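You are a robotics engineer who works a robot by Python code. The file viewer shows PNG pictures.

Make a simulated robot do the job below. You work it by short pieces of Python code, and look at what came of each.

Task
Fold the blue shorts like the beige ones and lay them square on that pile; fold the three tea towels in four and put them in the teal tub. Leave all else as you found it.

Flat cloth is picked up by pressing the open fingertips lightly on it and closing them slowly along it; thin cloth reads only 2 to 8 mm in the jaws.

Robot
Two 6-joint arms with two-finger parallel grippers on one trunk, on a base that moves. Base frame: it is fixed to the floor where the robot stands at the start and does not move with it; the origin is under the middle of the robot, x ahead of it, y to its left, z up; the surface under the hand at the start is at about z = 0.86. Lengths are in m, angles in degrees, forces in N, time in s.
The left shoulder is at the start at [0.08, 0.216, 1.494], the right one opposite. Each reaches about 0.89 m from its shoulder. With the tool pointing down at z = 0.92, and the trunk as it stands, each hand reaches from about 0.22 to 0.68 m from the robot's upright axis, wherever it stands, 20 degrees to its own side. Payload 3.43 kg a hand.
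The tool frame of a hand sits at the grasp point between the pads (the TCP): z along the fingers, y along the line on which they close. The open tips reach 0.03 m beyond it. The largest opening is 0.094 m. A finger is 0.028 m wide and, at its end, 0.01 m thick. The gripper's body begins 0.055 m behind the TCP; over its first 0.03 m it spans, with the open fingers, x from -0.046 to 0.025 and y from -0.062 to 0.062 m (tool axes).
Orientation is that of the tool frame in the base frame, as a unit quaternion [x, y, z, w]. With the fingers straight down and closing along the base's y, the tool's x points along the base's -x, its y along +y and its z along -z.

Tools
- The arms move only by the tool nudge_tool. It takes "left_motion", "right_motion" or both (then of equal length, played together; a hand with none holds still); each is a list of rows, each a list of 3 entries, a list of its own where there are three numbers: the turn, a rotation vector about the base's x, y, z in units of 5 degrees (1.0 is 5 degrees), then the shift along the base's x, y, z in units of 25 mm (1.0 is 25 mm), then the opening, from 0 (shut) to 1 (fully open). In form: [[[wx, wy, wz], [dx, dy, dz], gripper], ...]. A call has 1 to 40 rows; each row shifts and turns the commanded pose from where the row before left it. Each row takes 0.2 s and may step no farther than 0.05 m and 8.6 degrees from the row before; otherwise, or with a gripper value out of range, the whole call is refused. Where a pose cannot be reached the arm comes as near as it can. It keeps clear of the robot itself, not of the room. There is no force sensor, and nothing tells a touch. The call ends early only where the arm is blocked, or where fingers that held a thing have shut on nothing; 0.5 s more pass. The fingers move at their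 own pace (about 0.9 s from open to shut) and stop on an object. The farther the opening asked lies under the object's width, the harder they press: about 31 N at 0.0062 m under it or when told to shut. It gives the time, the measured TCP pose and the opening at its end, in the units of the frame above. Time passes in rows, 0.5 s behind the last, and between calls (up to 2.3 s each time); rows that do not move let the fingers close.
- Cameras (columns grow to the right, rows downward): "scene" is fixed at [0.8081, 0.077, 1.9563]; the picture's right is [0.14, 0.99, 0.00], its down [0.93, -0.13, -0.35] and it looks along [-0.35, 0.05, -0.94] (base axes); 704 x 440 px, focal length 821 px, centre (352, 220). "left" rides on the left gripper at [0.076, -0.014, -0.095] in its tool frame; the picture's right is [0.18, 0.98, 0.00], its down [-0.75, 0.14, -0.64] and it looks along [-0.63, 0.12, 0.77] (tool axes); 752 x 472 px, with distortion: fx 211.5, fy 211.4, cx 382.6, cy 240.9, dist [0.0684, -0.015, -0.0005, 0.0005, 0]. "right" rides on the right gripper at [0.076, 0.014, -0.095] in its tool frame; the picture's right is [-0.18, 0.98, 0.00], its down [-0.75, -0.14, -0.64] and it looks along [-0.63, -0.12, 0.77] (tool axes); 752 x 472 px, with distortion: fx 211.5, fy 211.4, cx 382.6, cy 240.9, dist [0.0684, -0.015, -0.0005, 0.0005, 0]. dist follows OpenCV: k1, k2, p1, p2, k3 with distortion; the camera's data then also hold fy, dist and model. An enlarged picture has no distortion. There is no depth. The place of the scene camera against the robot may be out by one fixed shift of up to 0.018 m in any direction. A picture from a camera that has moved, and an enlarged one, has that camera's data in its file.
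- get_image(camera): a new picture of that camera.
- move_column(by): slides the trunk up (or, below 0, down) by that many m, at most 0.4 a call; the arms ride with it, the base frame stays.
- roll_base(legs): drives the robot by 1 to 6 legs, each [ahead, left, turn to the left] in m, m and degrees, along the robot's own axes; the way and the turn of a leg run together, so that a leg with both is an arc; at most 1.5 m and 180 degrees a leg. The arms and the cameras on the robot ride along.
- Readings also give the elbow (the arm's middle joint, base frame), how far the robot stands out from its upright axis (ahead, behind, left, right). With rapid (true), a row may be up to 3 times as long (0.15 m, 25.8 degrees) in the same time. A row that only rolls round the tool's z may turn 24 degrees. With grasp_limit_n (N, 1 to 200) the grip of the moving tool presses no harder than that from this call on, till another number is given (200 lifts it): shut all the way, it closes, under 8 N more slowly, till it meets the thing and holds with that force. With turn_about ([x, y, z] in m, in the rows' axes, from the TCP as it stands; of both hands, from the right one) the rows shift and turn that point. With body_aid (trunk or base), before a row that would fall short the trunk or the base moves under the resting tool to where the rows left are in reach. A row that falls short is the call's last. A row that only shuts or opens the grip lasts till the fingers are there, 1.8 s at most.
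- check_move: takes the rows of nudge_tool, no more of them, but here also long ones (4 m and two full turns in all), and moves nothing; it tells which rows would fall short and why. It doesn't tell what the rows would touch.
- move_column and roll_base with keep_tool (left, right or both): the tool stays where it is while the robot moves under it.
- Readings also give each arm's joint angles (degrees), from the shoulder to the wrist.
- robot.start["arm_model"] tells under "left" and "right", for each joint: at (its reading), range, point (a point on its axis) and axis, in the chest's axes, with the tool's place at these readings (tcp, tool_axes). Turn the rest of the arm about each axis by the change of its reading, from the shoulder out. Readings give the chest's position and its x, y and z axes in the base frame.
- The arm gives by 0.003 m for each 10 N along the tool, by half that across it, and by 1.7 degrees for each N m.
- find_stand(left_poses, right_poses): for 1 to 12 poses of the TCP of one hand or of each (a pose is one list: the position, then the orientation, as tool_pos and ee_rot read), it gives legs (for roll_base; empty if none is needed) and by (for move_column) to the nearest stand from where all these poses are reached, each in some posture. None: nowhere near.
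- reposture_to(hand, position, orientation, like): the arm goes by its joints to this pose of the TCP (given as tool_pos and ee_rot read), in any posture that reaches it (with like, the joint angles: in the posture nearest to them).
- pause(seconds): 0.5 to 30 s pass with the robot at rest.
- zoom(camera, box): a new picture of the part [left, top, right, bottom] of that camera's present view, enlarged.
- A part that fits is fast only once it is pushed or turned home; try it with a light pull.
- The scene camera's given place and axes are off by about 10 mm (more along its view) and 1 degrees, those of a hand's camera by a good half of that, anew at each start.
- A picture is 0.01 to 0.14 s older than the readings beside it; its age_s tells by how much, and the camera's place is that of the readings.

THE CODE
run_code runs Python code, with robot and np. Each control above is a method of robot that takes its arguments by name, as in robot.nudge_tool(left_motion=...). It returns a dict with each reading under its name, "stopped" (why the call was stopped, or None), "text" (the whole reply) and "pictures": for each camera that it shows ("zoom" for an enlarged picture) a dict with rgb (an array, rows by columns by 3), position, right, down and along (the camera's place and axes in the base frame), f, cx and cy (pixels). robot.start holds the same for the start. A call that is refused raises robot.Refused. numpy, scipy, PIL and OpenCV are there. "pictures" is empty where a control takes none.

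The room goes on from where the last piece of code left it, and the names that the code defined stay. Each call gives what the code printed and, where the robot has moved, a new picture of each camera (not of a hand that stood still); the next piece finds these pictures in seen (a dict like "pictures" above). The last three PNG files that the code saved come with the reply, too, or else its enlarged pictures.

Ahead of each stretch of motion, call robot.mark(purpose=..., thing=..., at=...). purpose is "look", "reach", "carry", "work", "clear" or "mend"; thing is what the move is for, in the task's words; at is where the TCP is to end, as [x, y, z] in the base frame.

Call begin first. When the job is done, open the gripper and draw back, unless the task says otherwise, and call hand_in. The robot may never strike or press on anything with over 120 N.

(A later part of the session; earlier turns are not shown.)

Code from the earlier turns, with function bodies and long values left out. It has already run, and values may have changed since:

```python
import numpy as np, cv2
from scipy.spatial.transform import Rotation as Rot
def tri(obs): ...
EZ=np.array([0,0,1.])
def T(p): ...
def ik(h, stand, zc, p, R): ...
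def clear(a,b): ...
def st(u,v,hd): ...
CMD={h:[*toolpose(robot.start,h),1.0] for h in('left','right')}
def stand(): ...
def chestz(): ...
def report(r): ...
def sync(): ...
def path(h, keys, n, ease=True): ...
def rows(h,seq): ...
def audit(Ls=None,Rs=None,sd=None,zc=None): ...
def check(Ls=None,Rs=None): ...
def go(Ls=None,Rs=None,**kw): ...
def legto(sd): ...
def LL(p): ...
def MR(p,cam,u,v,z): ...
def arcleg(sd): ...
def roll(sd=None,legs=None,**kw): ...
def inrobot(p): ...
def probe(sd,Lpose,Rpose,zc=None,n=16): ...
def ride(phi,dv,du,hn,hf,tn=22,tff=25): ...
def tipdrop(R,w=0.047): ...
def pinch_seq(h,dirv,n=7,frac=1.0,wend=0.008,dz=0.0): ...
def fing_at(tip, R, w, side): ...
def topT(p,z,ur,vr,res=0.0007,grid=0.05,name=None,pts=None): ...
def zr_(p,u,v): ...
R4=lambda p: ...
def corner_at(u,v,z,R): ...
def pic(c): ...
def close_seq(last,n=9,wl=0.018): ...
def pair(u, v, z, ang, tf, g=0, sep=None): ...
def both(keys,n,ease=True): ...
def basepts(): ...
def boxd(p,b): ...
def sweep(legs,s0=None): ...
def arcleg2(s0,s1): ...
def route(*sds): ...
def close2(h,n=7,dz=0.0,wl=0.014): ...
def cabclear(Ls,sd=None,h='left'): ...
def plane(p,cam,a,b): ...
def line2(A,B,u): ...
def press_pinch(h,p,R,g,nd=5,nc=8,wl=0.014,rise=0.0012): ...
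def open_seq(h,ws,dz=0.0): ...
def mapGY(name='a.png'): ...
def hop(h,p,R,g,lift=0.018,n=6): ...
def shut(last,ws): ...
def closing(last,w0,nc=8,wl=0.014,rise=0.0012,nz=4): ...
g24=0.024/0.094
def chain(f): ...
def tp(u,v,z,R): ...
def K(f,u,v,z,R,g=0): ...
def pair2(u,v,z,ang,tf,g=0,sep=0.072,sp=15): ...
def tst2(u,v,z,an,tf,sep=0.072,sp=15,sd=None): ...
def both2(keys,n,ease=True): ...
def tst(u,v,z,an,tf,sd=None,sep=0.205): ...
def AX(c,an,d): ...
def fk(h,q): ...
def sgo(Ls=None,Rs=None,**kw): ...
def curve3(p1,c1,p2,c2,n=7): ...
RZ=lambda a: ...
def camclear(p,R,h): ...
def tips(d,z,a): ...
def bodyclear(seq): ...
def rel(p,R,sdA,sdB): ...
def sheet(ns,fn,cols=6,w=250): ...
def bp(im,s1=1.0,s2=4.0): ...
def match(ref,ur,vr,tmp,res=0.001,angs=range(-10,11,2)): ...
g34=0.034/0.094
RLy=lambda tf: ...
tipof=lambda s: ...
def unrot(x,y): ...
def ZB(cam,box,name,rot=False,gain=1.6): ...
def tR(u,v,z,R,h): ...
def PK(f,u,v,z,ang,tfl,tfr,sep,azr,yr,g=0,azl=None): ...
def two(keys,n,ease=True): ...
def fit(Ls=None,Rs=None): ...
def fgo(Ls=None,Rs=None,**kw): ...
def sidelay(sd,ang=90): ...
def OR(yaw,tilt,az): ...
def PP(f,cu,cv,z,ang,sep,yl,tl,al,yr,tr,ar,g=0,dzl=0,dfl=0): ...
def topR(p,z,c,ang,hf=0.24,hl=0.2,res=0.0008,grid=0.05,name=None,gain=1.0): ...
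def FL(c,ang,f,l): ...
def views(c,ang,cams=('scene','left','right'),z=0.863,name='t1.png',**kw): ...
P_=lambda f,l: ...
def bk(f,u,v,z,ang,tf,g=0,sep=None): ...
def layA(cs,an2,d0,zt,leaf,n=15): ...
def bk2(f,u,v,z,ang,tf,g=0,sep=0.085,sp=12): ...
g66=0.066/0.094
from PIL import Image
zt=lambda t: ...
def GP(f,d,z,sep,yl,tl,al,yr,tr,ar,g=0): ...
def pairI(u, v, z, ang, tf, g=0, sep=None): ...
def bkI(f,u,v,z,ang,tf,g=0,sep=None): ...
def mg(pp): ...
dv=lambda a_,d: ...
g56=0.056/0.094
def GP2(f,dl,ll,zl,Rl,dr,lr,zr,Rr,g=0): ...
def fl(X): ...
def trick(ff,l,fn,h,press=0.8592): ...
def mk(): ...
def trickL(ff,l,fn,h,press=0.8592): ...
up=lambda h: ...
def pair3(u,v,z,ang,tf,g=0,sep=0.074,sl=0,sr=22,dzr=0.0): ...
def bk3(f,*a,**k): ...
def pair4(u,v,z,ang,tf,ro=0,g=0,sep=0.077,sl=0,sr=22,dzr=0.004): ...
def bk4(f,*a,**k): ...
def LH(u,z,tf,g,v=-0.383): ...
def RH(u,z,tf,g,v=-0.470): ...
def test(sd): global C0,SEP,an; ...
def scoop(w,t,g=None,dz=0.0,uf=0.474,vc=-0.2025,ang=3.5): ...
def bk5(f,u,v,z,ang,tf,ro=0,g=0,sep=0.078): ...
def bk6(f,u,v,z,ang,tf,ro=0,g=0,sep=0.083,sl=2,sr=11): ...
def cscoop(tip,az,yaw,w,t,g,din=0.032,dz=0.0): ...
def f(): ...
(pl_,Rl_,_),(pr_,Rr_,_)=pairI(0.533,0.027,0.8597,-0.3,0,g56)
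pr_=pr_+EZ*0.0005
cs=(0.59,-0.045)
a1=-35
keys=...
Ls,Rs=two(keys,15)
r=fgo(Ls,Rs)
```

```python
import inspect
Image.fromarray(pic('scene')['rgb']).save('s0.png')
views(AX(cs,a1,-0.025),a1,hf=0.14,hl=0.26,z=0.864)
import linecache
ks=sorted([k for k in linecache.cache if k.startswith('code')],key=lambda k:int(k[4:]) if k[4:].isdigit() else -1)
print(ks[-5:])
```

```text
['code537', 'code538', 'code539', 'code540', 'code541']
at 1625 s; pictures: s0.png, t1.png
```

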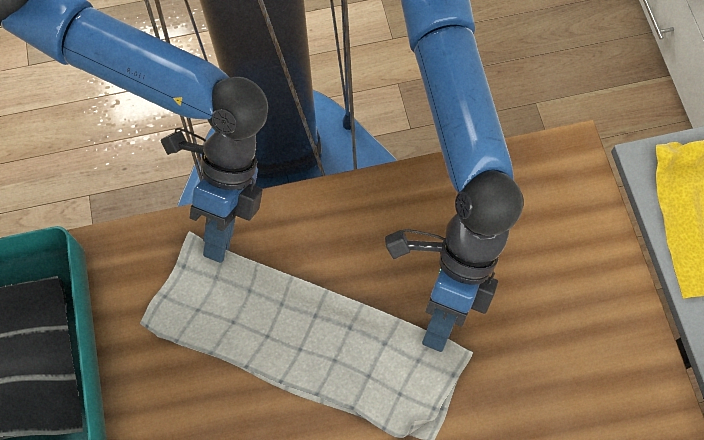

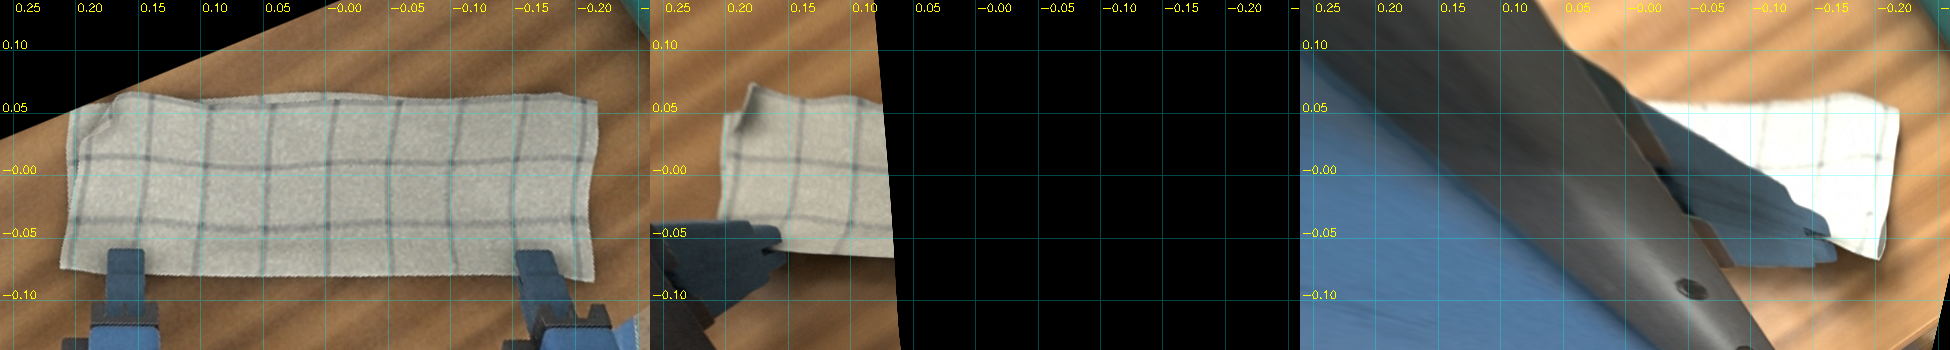

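```python
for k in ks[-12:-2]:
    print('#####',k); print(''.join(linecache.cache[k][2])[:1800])
p=ZB('scene',[350,320,510,440],'z1.png',gain=1.2)
Image.fromarray(pic('left')['rgb']).save('l.png')
```

```text
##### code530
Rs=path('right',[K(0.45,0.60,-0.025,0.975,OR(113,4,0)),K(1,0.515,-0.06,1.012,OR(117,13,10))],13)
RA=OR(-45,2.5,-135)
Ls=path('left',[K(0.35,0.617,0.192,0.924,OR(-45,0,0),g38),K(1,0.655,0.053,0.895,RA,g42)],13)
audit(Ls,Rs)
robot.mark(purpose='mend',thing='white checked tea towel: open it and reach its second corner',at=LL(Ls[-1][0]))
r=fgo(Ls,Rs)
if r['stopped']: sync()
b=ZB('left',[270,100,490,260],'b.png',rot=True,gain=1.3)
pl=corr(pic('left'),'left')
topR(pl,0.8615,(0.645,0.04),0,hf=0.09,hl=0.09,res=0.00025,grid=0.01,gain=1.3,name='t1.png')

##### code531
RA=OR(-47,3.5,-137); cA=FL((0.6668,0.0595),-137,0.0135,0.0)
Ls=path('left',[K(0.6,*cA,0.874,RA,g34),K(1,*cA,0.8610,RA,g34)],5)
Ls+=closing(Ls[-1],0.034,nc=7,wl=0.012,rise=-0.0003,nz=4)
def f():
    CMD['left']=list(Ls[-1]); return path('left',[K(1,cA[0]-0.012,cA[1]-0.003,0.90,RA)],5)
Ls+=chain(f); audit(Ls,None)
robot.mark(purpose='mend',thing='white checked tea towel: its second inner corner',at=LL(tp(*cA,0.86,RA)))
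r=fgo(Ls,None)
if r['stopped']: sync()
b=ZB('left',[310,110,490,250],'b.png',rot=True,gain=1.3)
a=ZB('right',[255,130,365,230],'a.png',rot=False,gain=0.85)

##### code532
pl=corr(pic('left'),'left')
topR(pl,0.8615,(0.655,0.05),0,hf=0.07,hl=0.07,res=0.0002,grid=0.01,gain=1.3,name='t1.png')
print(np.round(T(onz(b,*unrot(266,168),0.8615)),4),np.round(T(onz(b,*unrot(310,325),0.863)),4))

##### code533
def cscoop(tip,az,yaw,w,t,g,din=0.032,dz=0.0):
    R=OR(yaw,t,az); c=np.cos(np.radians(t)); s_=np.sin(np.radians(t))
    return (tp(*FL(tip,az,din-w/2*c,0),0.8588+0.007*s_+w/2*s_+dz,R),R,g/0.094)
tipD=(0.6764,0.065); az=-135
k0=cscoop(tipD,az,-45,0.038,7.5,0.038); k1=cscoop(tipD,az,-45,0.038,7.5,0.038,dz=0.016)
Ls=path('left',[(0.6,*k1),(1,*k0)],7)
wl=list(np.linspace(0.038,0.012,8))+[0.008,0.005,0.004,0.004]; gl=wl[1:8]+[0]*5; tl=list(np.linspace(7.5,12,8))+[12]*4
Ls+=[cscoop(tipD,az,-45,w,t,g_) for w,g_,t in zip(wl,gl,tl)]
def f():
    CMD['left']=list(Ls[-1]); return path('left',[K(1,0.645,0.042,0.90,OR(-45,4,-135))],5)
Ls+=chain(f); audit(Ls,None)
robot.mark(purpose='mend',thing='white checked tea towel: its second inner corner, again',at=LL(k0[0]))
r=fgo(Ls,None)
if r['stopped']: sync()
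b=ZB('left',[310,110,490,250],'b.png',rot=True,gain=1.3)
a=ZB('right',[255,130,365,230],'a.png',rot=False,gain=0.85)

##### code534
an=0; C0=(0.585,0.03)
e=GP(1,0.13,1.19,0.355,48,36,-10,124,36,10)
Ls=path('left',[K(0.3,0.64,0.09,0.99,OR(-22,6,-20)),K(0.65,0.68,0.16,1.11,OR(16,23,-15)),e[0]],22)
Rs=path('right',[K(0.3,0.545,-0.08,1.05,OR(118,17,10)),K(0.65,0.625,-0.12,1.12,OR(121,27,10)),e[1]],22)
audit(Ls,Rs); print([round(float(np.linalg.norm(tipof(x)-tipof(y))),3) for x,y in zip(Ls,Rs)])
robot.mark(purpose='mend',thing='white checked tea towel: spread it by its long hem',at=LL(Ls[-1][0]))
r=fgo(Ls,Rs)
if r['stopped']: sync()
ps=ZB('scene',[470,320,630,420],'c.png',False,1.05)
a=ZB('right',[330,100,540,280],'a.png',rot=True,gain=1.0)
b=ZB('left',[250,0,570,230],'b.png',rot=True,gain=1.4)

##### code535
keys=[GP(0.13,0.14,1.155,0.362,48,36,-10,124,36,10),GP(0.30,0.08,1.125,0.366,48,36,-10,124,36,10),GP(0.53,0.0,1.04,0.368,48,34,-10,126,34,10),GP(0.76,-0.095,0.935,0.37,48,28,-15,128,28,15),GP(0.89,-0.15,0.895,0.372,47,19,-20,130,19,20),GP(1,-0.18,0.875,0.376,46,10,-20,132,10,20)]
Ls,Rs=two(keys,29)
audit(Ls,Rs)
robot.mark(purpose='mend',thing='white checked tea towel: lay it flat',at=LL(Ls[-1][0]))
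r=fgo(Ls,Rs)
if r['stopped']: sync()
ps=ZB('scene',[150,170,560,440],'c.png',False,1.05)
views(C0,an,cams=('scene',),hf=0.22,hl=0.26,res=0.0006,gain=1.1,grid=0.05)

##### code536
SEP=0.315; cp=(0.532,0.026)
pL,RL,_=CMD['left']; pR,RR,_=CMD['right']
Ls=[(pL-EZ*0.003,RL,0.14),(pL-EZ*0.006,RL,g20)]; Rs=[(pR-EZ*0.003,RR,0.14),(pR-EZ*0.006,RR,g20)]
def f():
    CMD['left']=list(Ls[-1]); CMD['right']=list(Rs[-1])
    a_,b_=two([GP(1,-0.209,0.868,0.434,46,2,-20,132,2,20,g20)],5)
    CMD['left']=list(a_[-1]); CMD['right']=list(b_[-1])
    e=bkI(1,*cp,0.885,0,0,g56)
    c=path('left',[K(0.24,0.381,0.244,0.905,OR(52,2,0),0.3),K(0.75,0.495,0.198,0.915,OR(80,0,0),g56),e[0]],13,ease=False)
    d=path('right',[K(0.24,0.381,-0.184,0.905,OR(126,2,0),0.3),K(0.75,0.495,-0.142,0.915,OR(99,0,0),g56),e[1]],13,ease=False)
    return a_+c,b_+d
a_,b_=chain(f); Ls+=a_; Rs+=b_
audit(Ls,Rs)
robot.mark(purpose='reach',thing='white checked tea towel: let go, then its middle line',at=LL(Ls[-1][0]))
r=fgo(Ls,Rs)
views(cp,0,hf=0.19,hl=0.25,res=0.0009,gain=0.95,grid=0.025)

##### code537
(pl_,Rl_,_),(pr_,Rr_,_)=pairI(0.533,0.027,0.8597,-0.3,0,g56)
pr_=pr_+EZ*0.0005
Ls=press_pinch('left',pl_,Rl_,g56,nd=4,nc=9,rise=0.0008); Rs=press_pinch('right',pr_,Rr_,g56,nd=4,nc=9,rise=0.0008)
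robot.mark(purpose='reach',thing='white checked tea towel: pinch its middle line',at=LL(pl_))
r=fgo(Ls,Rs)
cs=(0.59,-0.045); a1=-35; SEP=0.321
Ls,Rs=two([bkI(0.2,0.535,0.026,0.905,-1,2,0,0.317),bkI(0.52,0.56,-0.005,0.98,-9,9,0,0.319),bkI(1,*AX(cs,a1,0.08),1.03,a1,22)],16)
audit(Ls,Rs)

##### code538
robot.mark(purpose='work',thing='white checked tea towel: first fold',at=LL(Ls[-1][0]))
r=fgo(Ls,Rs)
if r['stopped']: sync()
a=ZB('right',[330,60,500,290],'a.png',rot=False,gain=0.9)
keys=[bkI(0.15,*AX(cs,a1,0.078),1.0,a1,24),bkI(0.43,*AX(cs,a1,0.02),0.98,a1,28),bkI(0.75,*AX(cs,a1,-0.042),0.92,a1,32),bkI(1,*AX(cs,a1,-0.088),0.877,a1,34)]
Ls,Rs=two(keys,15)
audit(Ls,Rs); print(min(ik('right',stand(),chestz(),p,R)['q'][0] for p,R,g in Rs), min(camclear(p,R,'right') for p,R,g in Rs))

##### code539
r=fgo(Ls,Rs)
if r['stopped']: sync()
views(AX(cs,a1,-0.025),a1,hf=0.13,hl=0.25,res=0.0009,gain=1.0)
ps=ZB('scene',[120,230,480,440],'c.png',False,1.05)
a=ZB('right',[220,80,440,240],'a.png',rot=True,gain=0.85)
at 1625 s; pictures: z1.png, l.png
```

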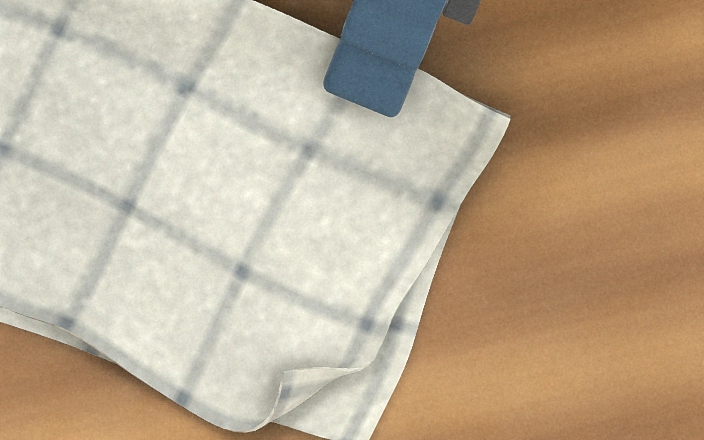

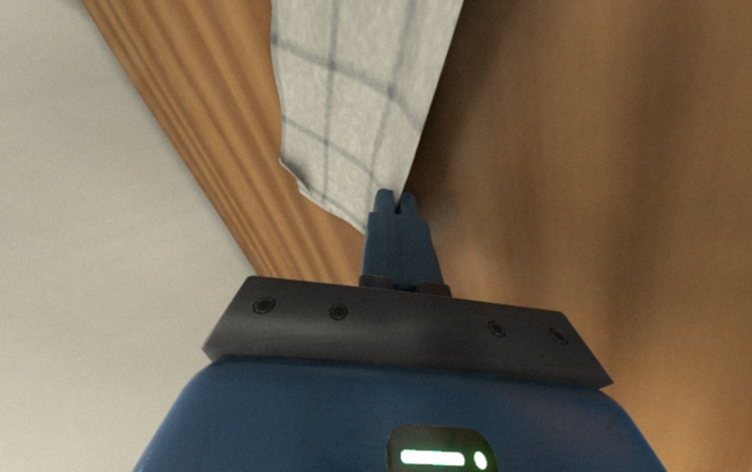

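```python
a3=a1+90; c2=FL(AX(cs,a1,-0.025),a1,-0.018,-0.002); print(c2)
pL,RL,_=CMD['left']; pR,RR,_=CMD['right']
Ls=[(pL,RL,x) for x in(0.15,g24,g24)]; Rs=[(pR,RR,x) for x in(0.15,g24,g24)]
def f():
    CMD['left']=list(Ls[-1]); CMD['right']=list(Rs[-1])
    k1=bkI(0.16,*AX(cs,a1,-0.105),0.898,a1,27,g24); k2=bkI(0.33,*AX(cs,a1,-0.087),0.95,a1,12,g34)
    kl=K(0.66,0.58,0.085,0.955,OR(10,12,-30),0.55); kr=K(0.66,0.525,-0.12,0.955,OR(100,5,30),0.55)
    return two([k1,k2,(kl,kr),bk3(1,*c2,0.90,a3,0,g66,sl=22,sr=0,dzr=-0.005)],22,ease=False)
a_,b_=chain(f); Ls+=a_; Rs+=b_
audit(Ls,Rs); print(min(ik('right',stand(),chestz(),p,R)['q'][0] for p,R,g in Rs), min(camclear(p,R,'right') for p,R,g in Rs))
print([round(float(np.linalg.norm(tipof(x)-tipof(y))),3) for x,y in zip(Ls,Rs)])
for x,y in list(zip(Ls,Rs))[::3]:
    a=ik('left',stand(),chestz(),x[0],x[1]); b=ik('right',stand(),chestz(),y[0],y[1]); print(np.round(a['q']),np.round(b['q']),round(clear(a,b),3))
```

```text
(np.float64(0.5536293092228712), np.float64(-0.021974517325483))
margin L,R [19.9 11.9] at [14 18] clear 0.022 at 24 elbow z 1.128
   left max step 21.0 mm 8.0 deg
   right max step 20.5 mm 8.1 deg
-52.98754873964966 0.14
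[0.321, 0.321, 0.321, 0.321, 0.321, 0.321, 0.321, 0.323, 0.325, 0.322, 0.315, 0.303, 0.287, 0.27, 0.253, 0.236, 0.22, 0.205, 0.188, 0.168, 0.146, 0.124, 0.102, 0.084, 0.074]
[  0.  -6.   0.  93.  22. -59.  49.] [-52. -22.   0. 106. -34. -83.   1.] 0.161
[  1.  -7.   0.  94.  21. -62.  49.] [-53. -22.   0. 107. -33. -85.   1.] 0.161
[ -1.  -5.   0.  99.  14. -73.  55.] [-48. -23.   0. 114. -25. -88.  -7.] 0.162
[ -7.   5.   0. 100.   6. -94.  63.] [-32. -20.   0. 124. -12. -98. -26.] 0.164
[-11.   4.   0. 101.   3. -95.  55.] [ -24.  -13.    0.  120.   -7. -102.  -44.] 0.13
[-14.   3.   0. 103.   3. -95.  36.] [ -17.   -6.    0.  114.   -1. -102.  -72.] 0.122
[-19.   0.   0. 105.   2. -93.  21.] [ -15.    0.    0.  107.    2. -103.  -93.] 0.072
[-25.  -4.   0. 105.   1. -85.   8.] [ -19.    6.    0.   96.    2. -100. -108.] 0.03
[-32.  -8.   0. 102.   1. -73.  -3.] [ -24.   13.    0.   81.    0.  -94. -121.] 0.022
at 1625 s; pictures: none, as the robot has not moved
```

```python
robot.mark(purpose='reach',thing='white checked tea towel: let go, then the middle of the strip',at=LL(Ls[-1][0]))
r=fgo(Ls,Rs)
if r['stopped']: sync()
views(c2,a3,hf=0.24,hl=0.12,gain=0.95,grid=0.025,res=0.0006,z=0.864)
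```

```text
t 1631.3 stopped: None | stand [ 0.1081 -0.0015] -0.4 zc 1.4918
   left [0.5136 0.0056 0.9287] w 0.0671 err mm [-0.5 -0.1  0.9] 0.3 q [-32.3, -7.7, 0.0, 102.8, 0.8, -73.2, -2.8]
   right [ 0.5827 -0.0435  0.9251] w 0.0642 err mm [-1.2 -0.4  0.1] 0.3 q [-23.8, 11.8, 0.0, 82.3, 0.4, -94.1, -121.4]
at 1631 s; pictures: scene, right, left, t1.png
```

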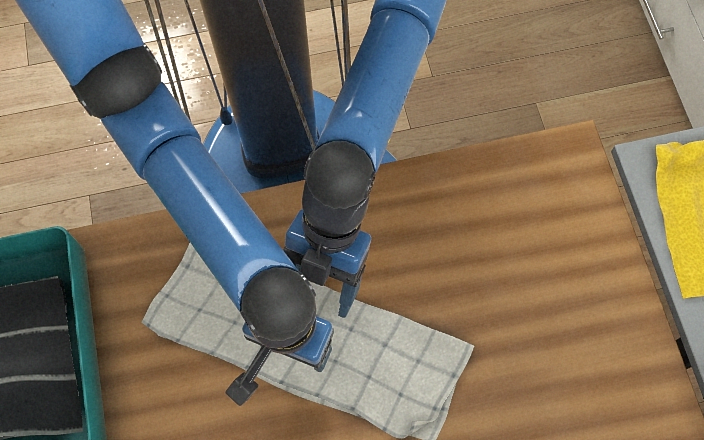

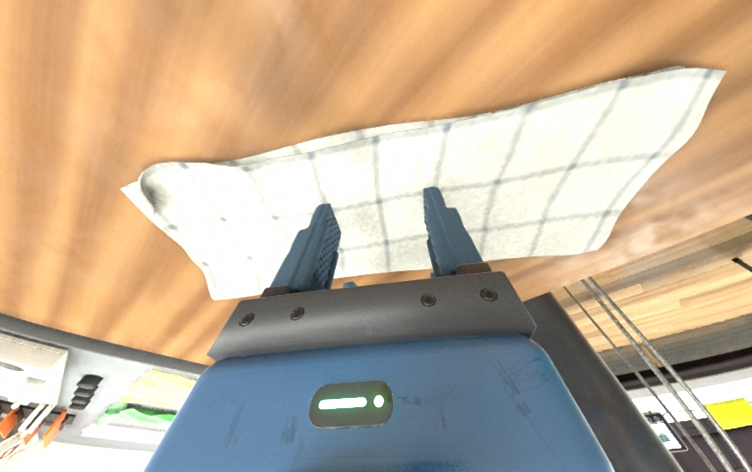

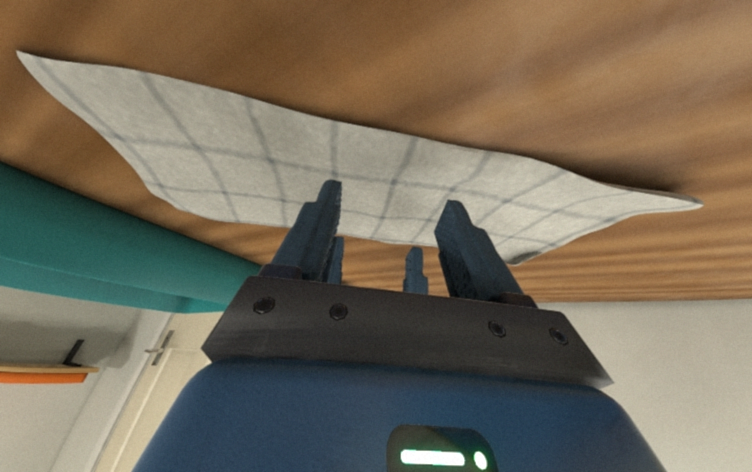

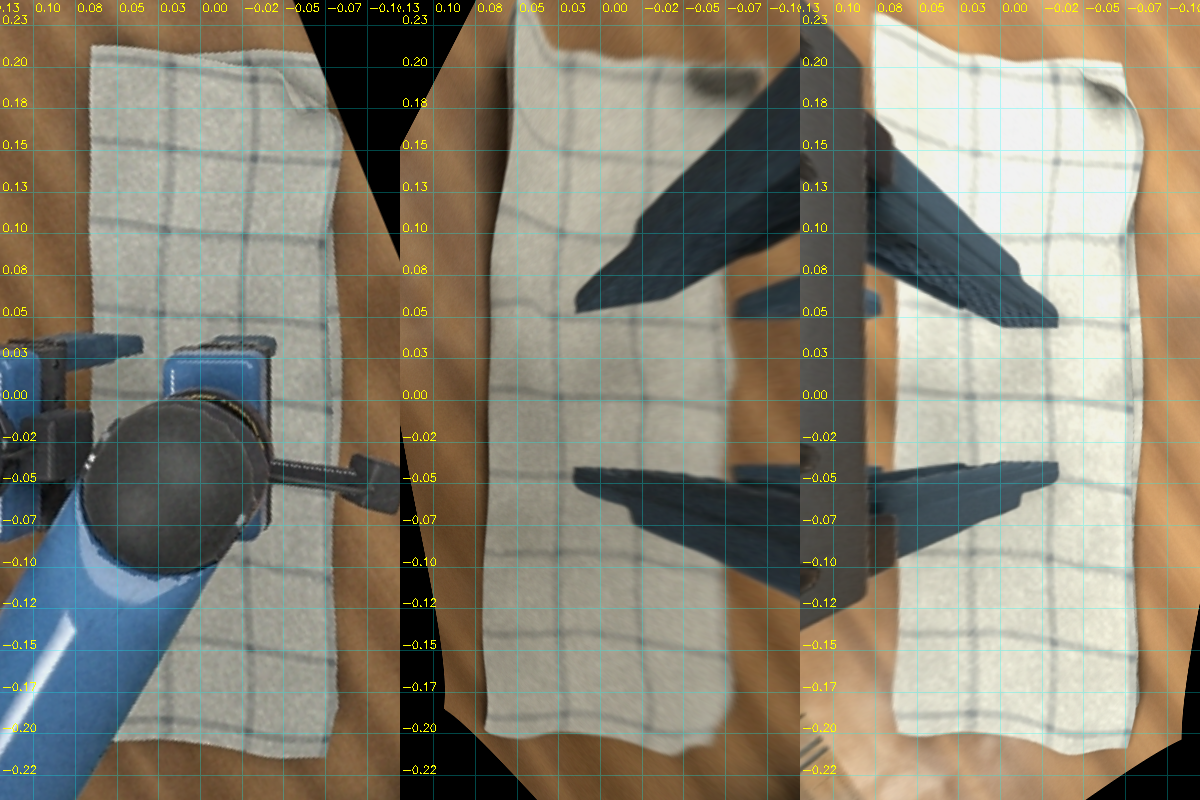

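```python
c2=FL(c2,a3,0.0,-0.002); a3=54
(pl_,Rl_,_),(pr_,Rr_,_)=pair3(*c2,0.8655,a3,0,g66,sl=22,sr=0,dzr=-0.0043)
Ls=press_pinch('left',pl_,Rl_,g66,nd=5,nc=10,wl=0.016,rise=0.0008); Rs=press_pinch('right',pr_,Rr_,g66,nd=5,nc=10,wl=0.016,rise=0.0008)
def f():
    CMD['left']=list(Ls[-1]); CMD['right']=list(Rs[-1])
    return two([bk3(1,*c2,0.901,a3,0,0,sep=0.076,sl=22,sr=0,dzr=-0.004)],5)
a_,b_=chain(f); Ls+=a_; Rs+=b_
audit(Ls,Rs)
robot.mark(purpose='reach',thing='white checked tea towel: pinch the middle of the strip',at=LL(pr_))
r=fgo(Ls,Rs)
if r['stopped']: sync()
a=ZB('right',[290,110,460,230],'a.png',rot=True,gain=0.85)
b=ZB('left',[300,90,480,230],'b.png',rot=True,gain=1.4)
ps=ZB('scene',[140,230,480,440],'c.png',False,1.05)
```

```text
margin L,R [41.9 21. ] at [24 24] clear 0.022 at 3 elbow z 1.128
   left max step 8.9 mm 0.4 deg
   right max step 8.7 mm 0.4 deg
t 1640.6 stopped: None | stand [ 0.1081 -0.0015] -0.4 zc 1.4918
   left [0.5166 0.0055 0.9305] w 0.0039 err mm [ 1.2 -0.2  1.7] 0.4 q [-31.6, -7.2, 0.0, 102.7, 1.9, -73.8, -4.4]
   right [ 0.5853 -0.0448  0.9283] w 0.0039 err mm [-0.7  0.6  1.3] 0.5 q [-23.5, 12.1, 0.0, 82.4, 0.3, -94.7, -120.3]
at 1641 s; pictures: scene, right, left, a.png, b.png, c.png
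```

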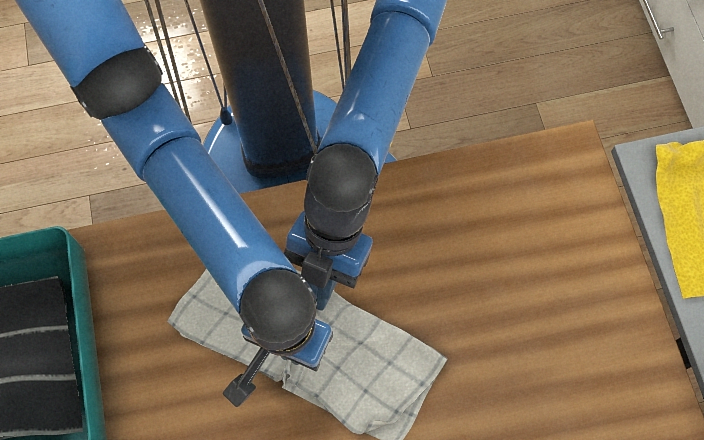

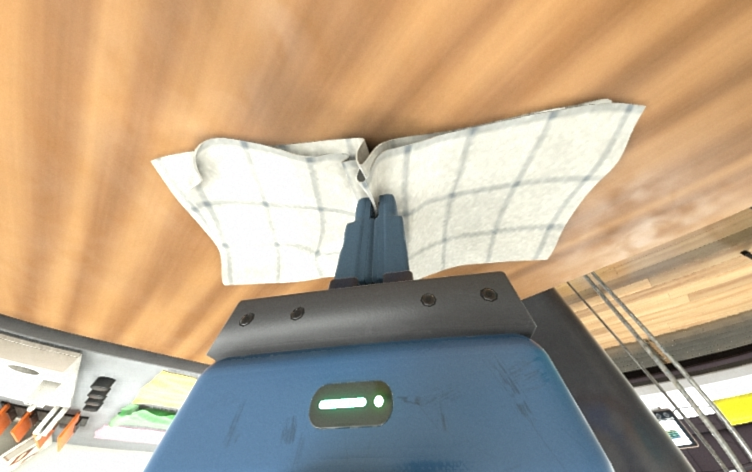

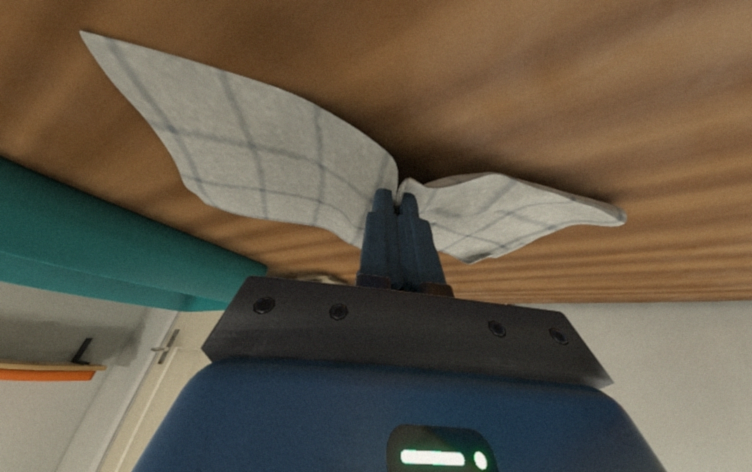

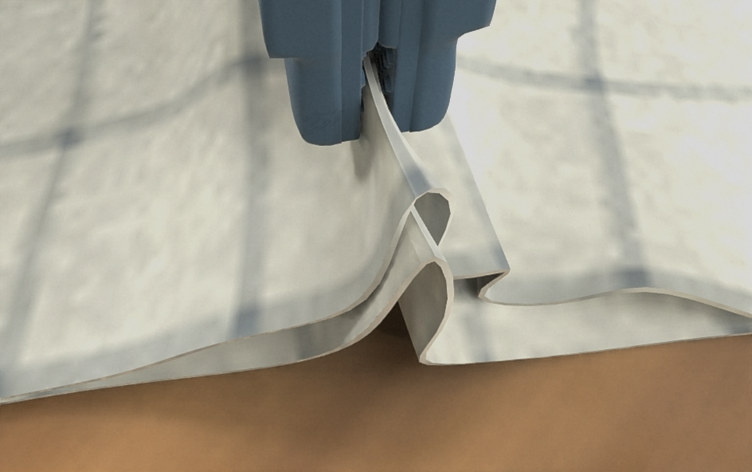

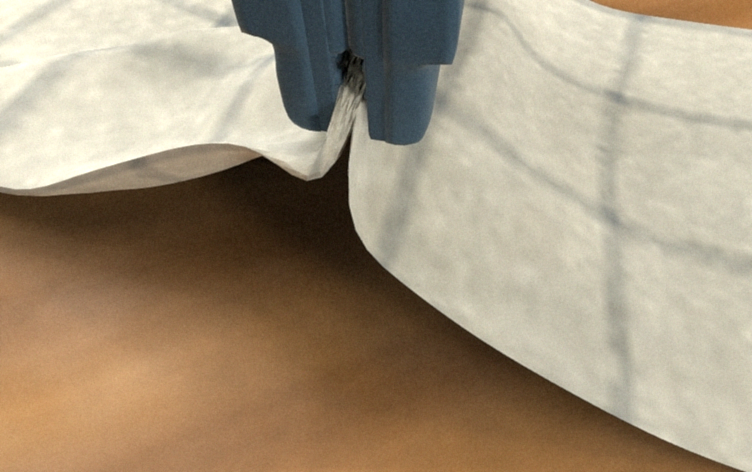

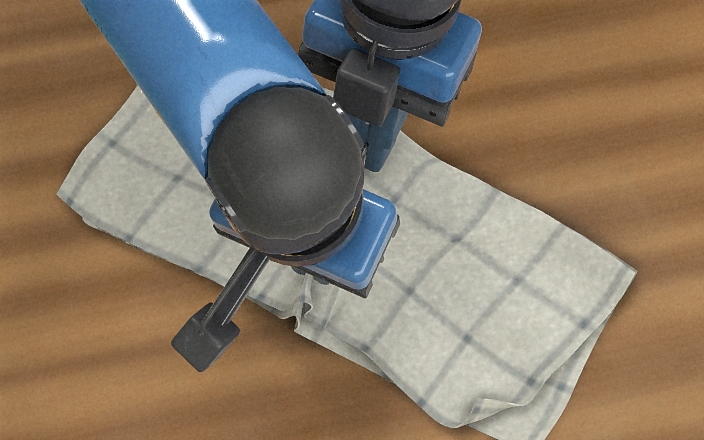

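```python
def bm(f,u,v,z,ang,tf,ro=0,g=0,sep=0.077,sl=22,sr=0,dzr=-0.004): return bk4(f,u,v,z,ang,tf,ro,g,sep=sep,sl=sl,sr=sr,dzr=dzr)
Ls,Rs=two([bm(0.3,0.555,-0.022,0.979,50,8,2),bm(0.62,0.595,-0.025,1.083,31,27,5),bm(1,0.635,-0.04,1.172,0,38,7)],18)
audit(Ls,Rs)
robot.mark(purpose='work',thing='white checked tea towel: second fold',at=LL(Ls[-1][0]))
r=fgo(Ls,Rs)
if r['stopped']: sync()
a=ZB('right',[320,20,600,290],'a.png',rot=False,gain=0.95)
b=ZB('left',[190,0,450,290],'b.png',rot=False,gain=1.4)
ps=ZB('scene',[200,310,400,440],'c.png',False,1.05)
```

```text
margin L,R [16.  11.8] at [17  6] clear 0.023 at 2 elbow z 1.128
   left max step 26.7 mm 7.0 deg
   right max step 23.9 mm 7.0 deg
t 1644.8 stopped: None | stand [ 0.1081 -0.0015] -0.4 zc 1.4918
   left [0.6187 0.0057 1.202 ] w 0.0036 err mm [ 0.9 -1.   2.2] 0.2 q [-25.7, 11.6, 0.0, 127.5, 0.4, -99.3, -74.1]
   right [ 0.6163 -0.0797  1.1879] w 0.0036 err mm [-0.4  0.9  1.1] 0.5 q [-21.3, 7.1, 0.0, 130.9, -7.4, -99.7, -70.2]
at 1646 s; pictures: scene, right, left, a.png, b.png, c.png
```

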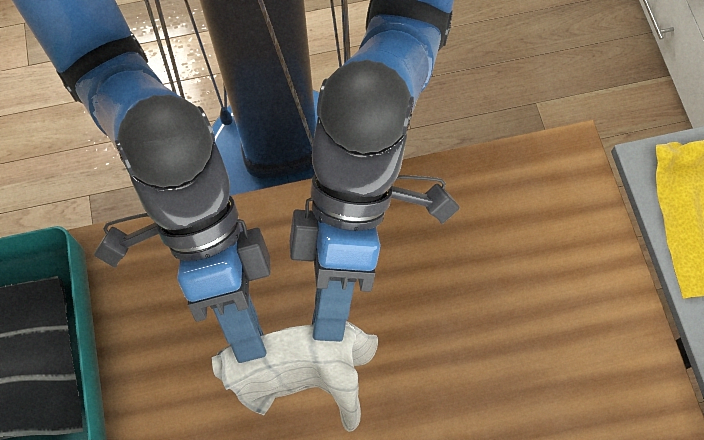

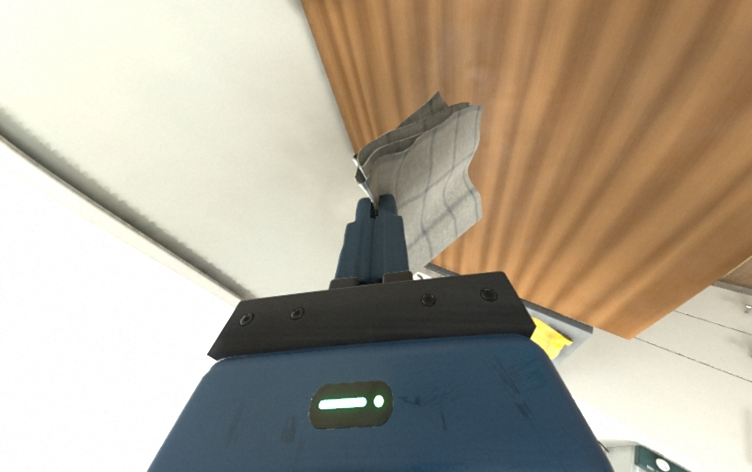

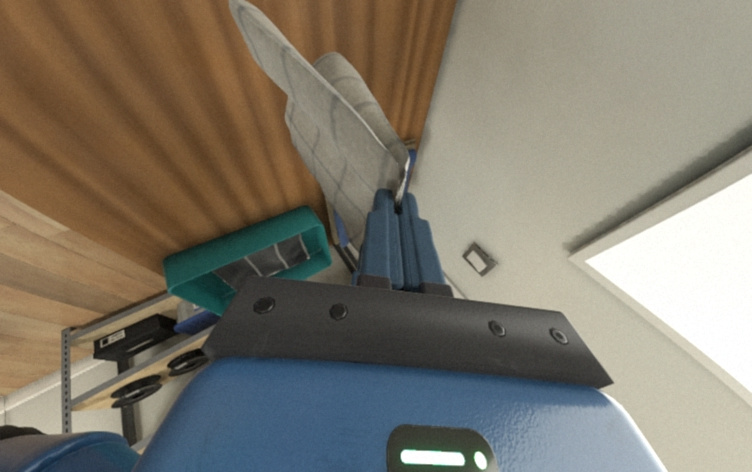

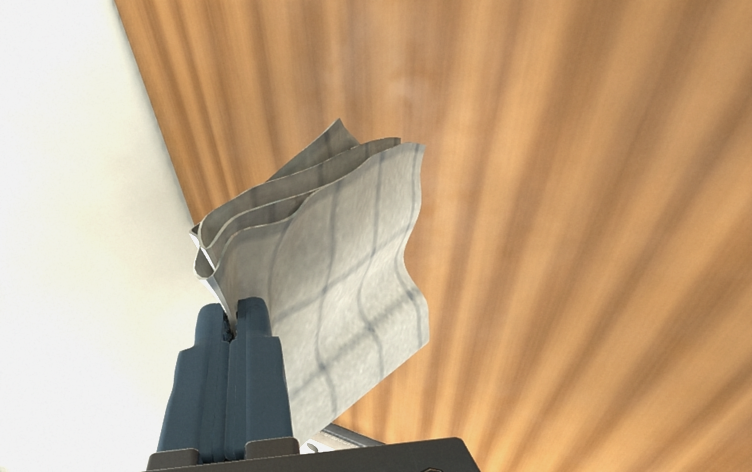

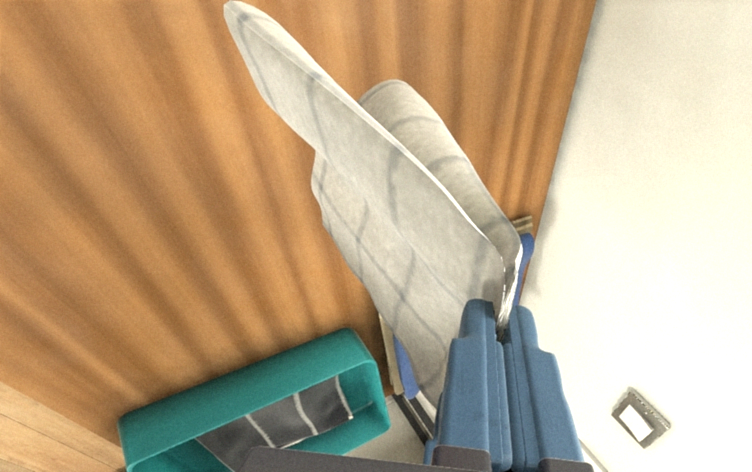

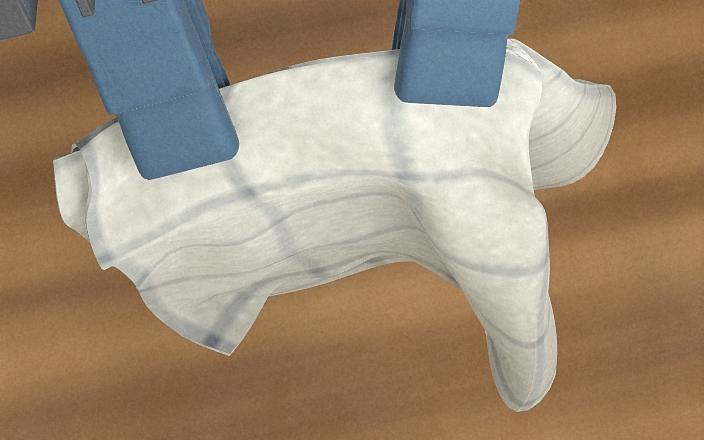

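```python
def tt(*obs):
    r_=tri(list(obs)) if False else None
print(T(tipof(CMD['left'])),T(tipof(CMD['right'])))
```

```text
[ 0.635  -0.0018  1.1767] [ 0.635  -0.0777  1.1633]
at 1646 s; pictures: none, as the robot has not moved
```

```python
def t3(name,*obs):
    X,e=tri(obs); print(name,np.round(T(X),3),np.round(e,4))
t3('near fold corner',(ps,612,90),(b,232,3))
t3('far flute tip',(ps,520,408),(b,395,80))
t3('far hem corner',(ps,230,353),(a,338,119))
t3('far flute tip R',(ps,520,408),(a,428,340))
t3('near fold corner R',(ps,612,90),(a,428,340))
t3('near fold corner LR',(b,232,3),(a,428,340))
a2=ZB('right',[380,70,520,240],'a.png',rot=False,gain=1.1)
b2=ZB('left',[270,30,420,230],'b.png',rot=False,gain=1.4)
```

```text
near fold corner [0.613 0.055 1.007] [0.0003 0.0003]
far flute tip [0.707 0.005 0.964] [0.0029 0.0029]
far hem corner [ 0.673 -0.095  0.997] [0.006 0.006]
far flute tip R [0.658 0.024 1.004] [0.0565 0.0565]
near fold corner R [0.61  0.057 0.999] [0.001 0.001]
near fold corner LR [0.611 0.054 1.002] [0.0023 0.0023]
at 1646 s; pictures: a.png, b.png
```

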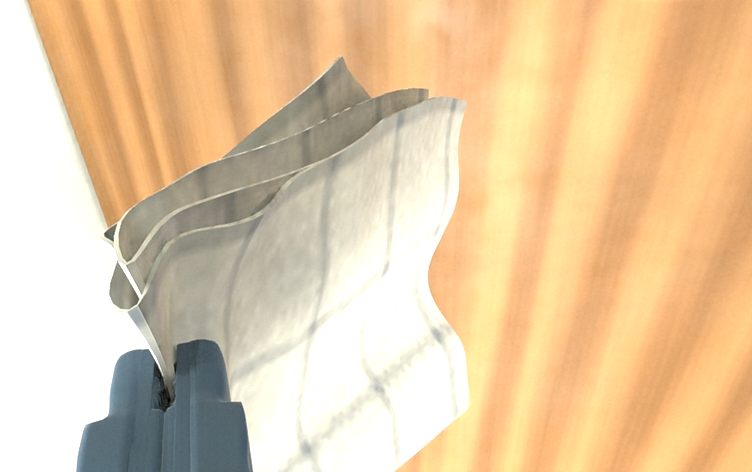

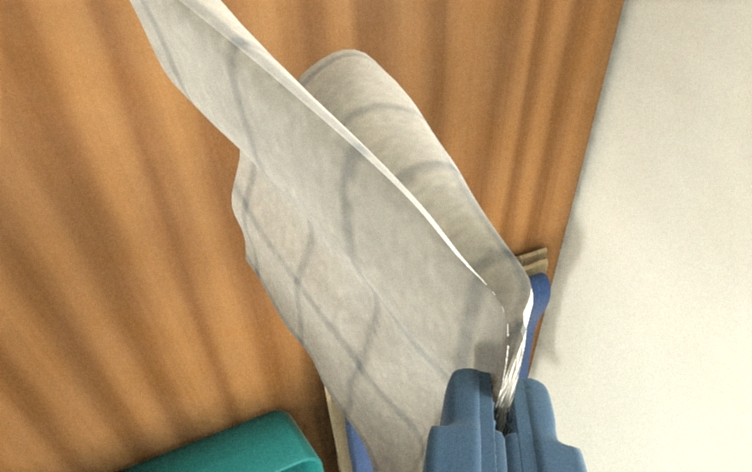

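```python
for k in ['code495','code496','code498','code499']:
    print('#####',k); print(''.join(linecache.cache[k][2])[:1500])
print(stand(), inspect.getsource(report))
```

```text
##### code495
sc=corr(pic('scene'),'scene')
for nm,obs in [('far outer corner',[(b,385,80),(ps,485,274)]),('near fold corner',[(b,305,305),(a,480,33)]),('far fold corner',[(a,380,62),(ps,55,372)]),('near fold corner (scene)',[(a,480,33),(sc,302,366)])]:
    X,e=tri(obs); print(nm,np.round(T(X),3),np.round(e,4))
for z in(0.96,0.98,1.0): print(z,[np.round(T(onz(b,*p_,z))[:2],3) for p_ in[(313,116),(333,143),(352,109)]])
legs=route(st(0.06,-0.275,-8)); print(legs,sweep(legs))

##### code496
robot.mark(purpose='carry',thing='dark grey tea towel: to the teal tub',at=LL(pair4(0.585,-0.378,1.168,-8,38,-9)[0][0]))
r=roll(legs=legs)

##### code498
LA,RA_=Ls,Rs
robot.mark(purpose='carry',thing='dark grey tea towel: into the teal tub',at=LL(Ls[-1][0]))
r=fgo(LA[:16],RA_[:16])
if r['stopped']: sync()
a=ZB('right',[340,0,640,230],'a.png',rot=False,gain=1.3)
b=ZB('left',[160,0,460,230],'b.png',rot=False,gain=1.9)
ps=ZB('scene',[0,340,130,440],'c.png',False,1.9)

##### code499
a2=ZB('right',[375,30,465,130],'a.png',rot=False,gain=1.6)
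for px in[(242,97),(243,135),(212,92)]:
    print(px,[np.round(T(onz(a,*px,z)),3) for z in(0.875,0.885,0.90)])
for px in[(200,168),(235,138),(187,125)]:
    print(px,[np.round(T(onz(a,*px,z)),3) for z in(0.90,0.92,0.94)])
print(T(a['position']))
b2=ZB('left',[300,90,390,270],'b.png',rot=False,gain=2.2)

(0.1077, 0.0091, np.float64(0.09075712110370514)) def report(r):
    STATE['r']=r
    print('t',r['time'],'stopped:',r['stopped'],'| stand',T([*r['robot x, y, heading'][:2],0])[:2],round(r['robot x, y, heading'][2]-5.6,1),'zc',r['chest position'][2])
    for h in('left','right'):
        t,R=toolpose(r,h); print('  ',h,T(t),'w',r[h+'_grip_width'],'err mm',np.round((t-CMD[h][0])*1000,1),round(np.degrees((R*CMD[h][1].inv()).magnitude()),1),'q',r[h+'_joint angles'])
at 1646 s; pictures: none, as the robot has not moved
```

```python
sdT=st(0.06,-0.275,-8); sd0=stand()
def rel(p,R,sa,sb):
    Q=Rot.from_euler('z',sb[2]-sa[2]); return Q.apply(p-np.array([sa[0],sa[1],0]))+np.array([sb[0],sb[1],0]),Q*R
e=bm(1,0.592,-0.405,1.165,0,33,-5,sl=19,dzr=-0.004)
eL=rel(e[0][1],e[0][2],sdT,sd0); eR=rel(e[1][1],e[1][2],sdT,sd0)
Ls=path('left',[(1,*eL,0)],7); Rs=path('right',[(1,*eR,0)],7)
audit(Ls,Rs); print(T(tipof(Ls[-1])),T(tipof(Rs[-1])))
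legs=route(sdT); print(legs,sweep(legs))
```

```text
margin L,R [16.4  9. ] at [0 6] clear 0.019 at 6 elbow z 1.139
   left max step 4.9 mm 2.5 deg
   right max step 5.4 mm 2.7 deg
[ 0.6475 -0.0219  1.1616] [ 0.6577 -0.0983  1.1644]
[[-0.027931282699002954, -0.27653581468352545, -7.600000000000001]] {'legR': 0.081, 'legL': 0.078, 'cab': 0.744}
at 1646 s; pictures: none, as the robot has not moved
```

```python
robot.mark(purpose='carry',thing='white checked tea towel: to the teal tub',at=LL(e[0][1]))
r=fgo(Ls,Rs)
if r['stopped']: sync()
a=ZB('right',[340,40,560,260],'a.png',rot=False,gain=1.1)
b=ZB('left',[210,0,450,260],'b.png',rot=False,gain=1.4)
ps=ZB('scene',[190,320,380,440],'c.png',False,1.05)
```

```text
t 1647.9 stopped: None | stand [ 0.1081 -0.0015] -0.4 zc 1.4918
   left [ 0.6314 -0.0134  1.1865] w 0.0036 err mm [ 0.9 -1.   2. ] 0.2 q [-26.3, 11.9, 0.0, 122.9, 2.1, -94.3, -59.2]
   right [ 0.6411 -0.0976  1.1894] w 0.0036 err mm [-0.2  0.7 -0. ] 0.3 q [-19.5, 13.3, 0.0, 125.1, -10.9, -106.1, -85.6]
at 1648 s; pictures: scene, right, left, a.png, b.png, c.png
```

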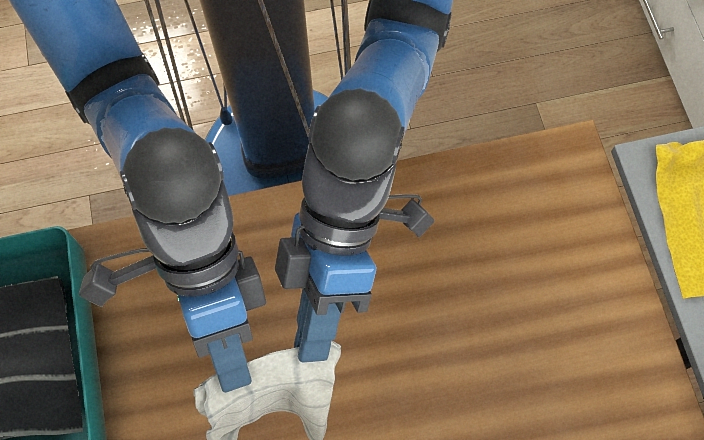

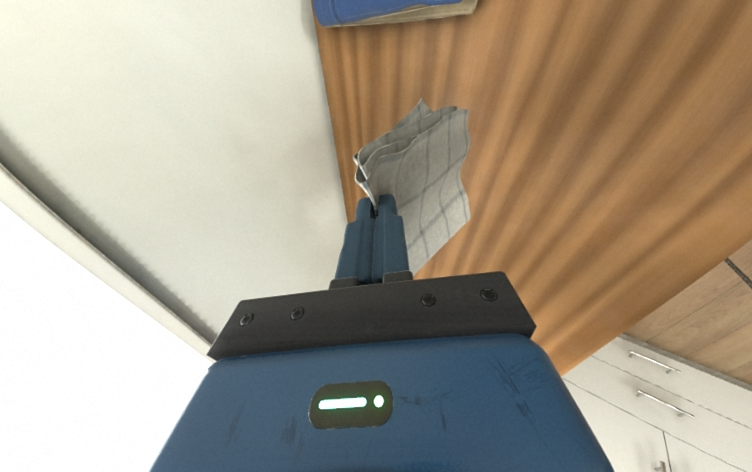

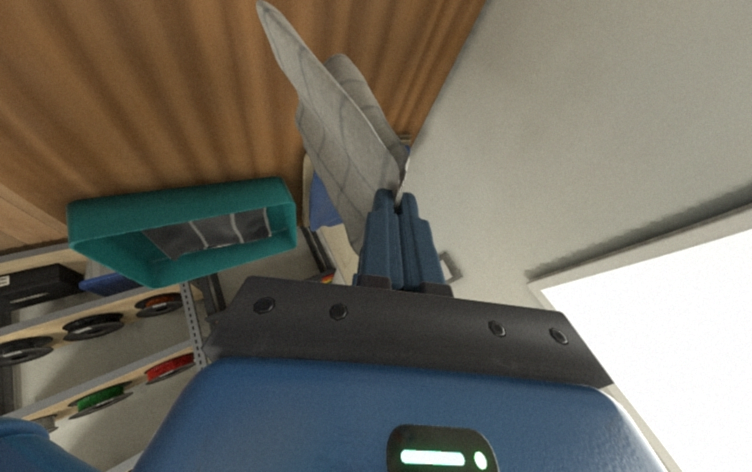

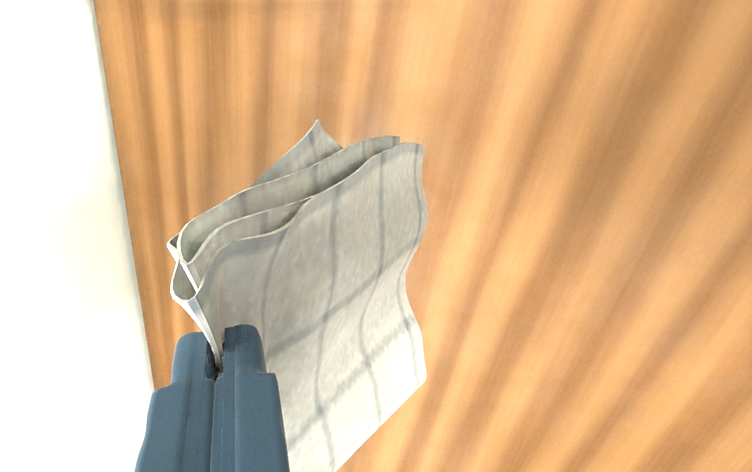

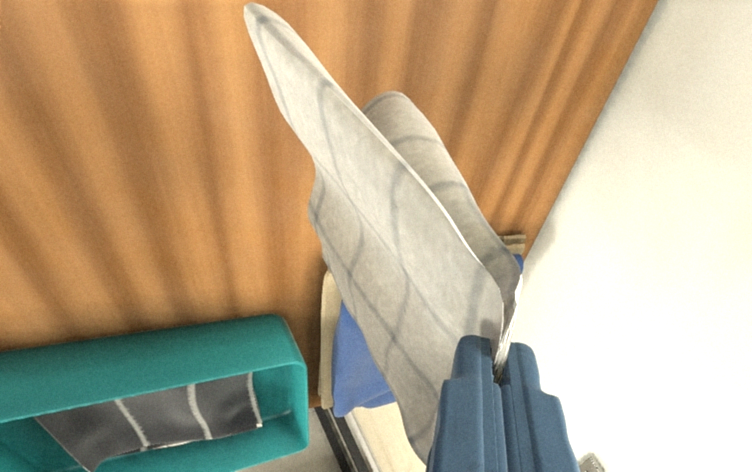

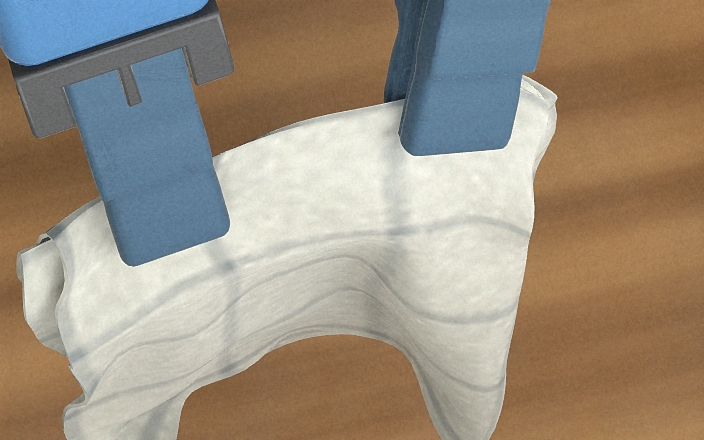

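```python
t3('near fold corner',(a,425,378),(b,248,5))
t3('near hem corner',(a,422,145),(b,310,212))
r=roll(legs=legs)
print(T(tipof(CMD['left'])),T(tipof(CMD['right'])))
a=ZB('right',[320,20,600,290],'a.png',rot=False,gain=1.0)
b=ZB('left',[170,0,470,270],'b.png',rot=False,gain=1.4)
ps=ZB('scene',[0,320,190,440],'c.png',False,1.05)
```

```text
near fold corner [ 0.624 -0.     0.979] [0.0007 0.0007]
near hem corner [ 0.668 -0.128  0.933] [0.0018 0.0018]
legs [[-0.028, -0.277, -7.6]]
t 1650.9 stopped: None | stand [ 0.0663 -0.2714] -7.7 zc 1.4918
   left [ 0.5791 -0.3509  1.1862] w 0.0036 err mm [0. 0. 0.] 0.0 q [-26.3, 11.9, 0.0, 122.9, 2.2, -94.3, -59.2]
   right [ 0.5773 -0.4358  1.19  ] w 0.0036 err mm [0. 0. 0.] 0.0 q [-19.6, 13.3, 0.0, 125.2, -10.9, -106.2, -85.6]
[ 0.5946 -0.3628  1.1634] [ 0.5937 -0.438   1.165 ]
at 1652 s; pictures: scene, right, left, a.png, b.png, c.png
```

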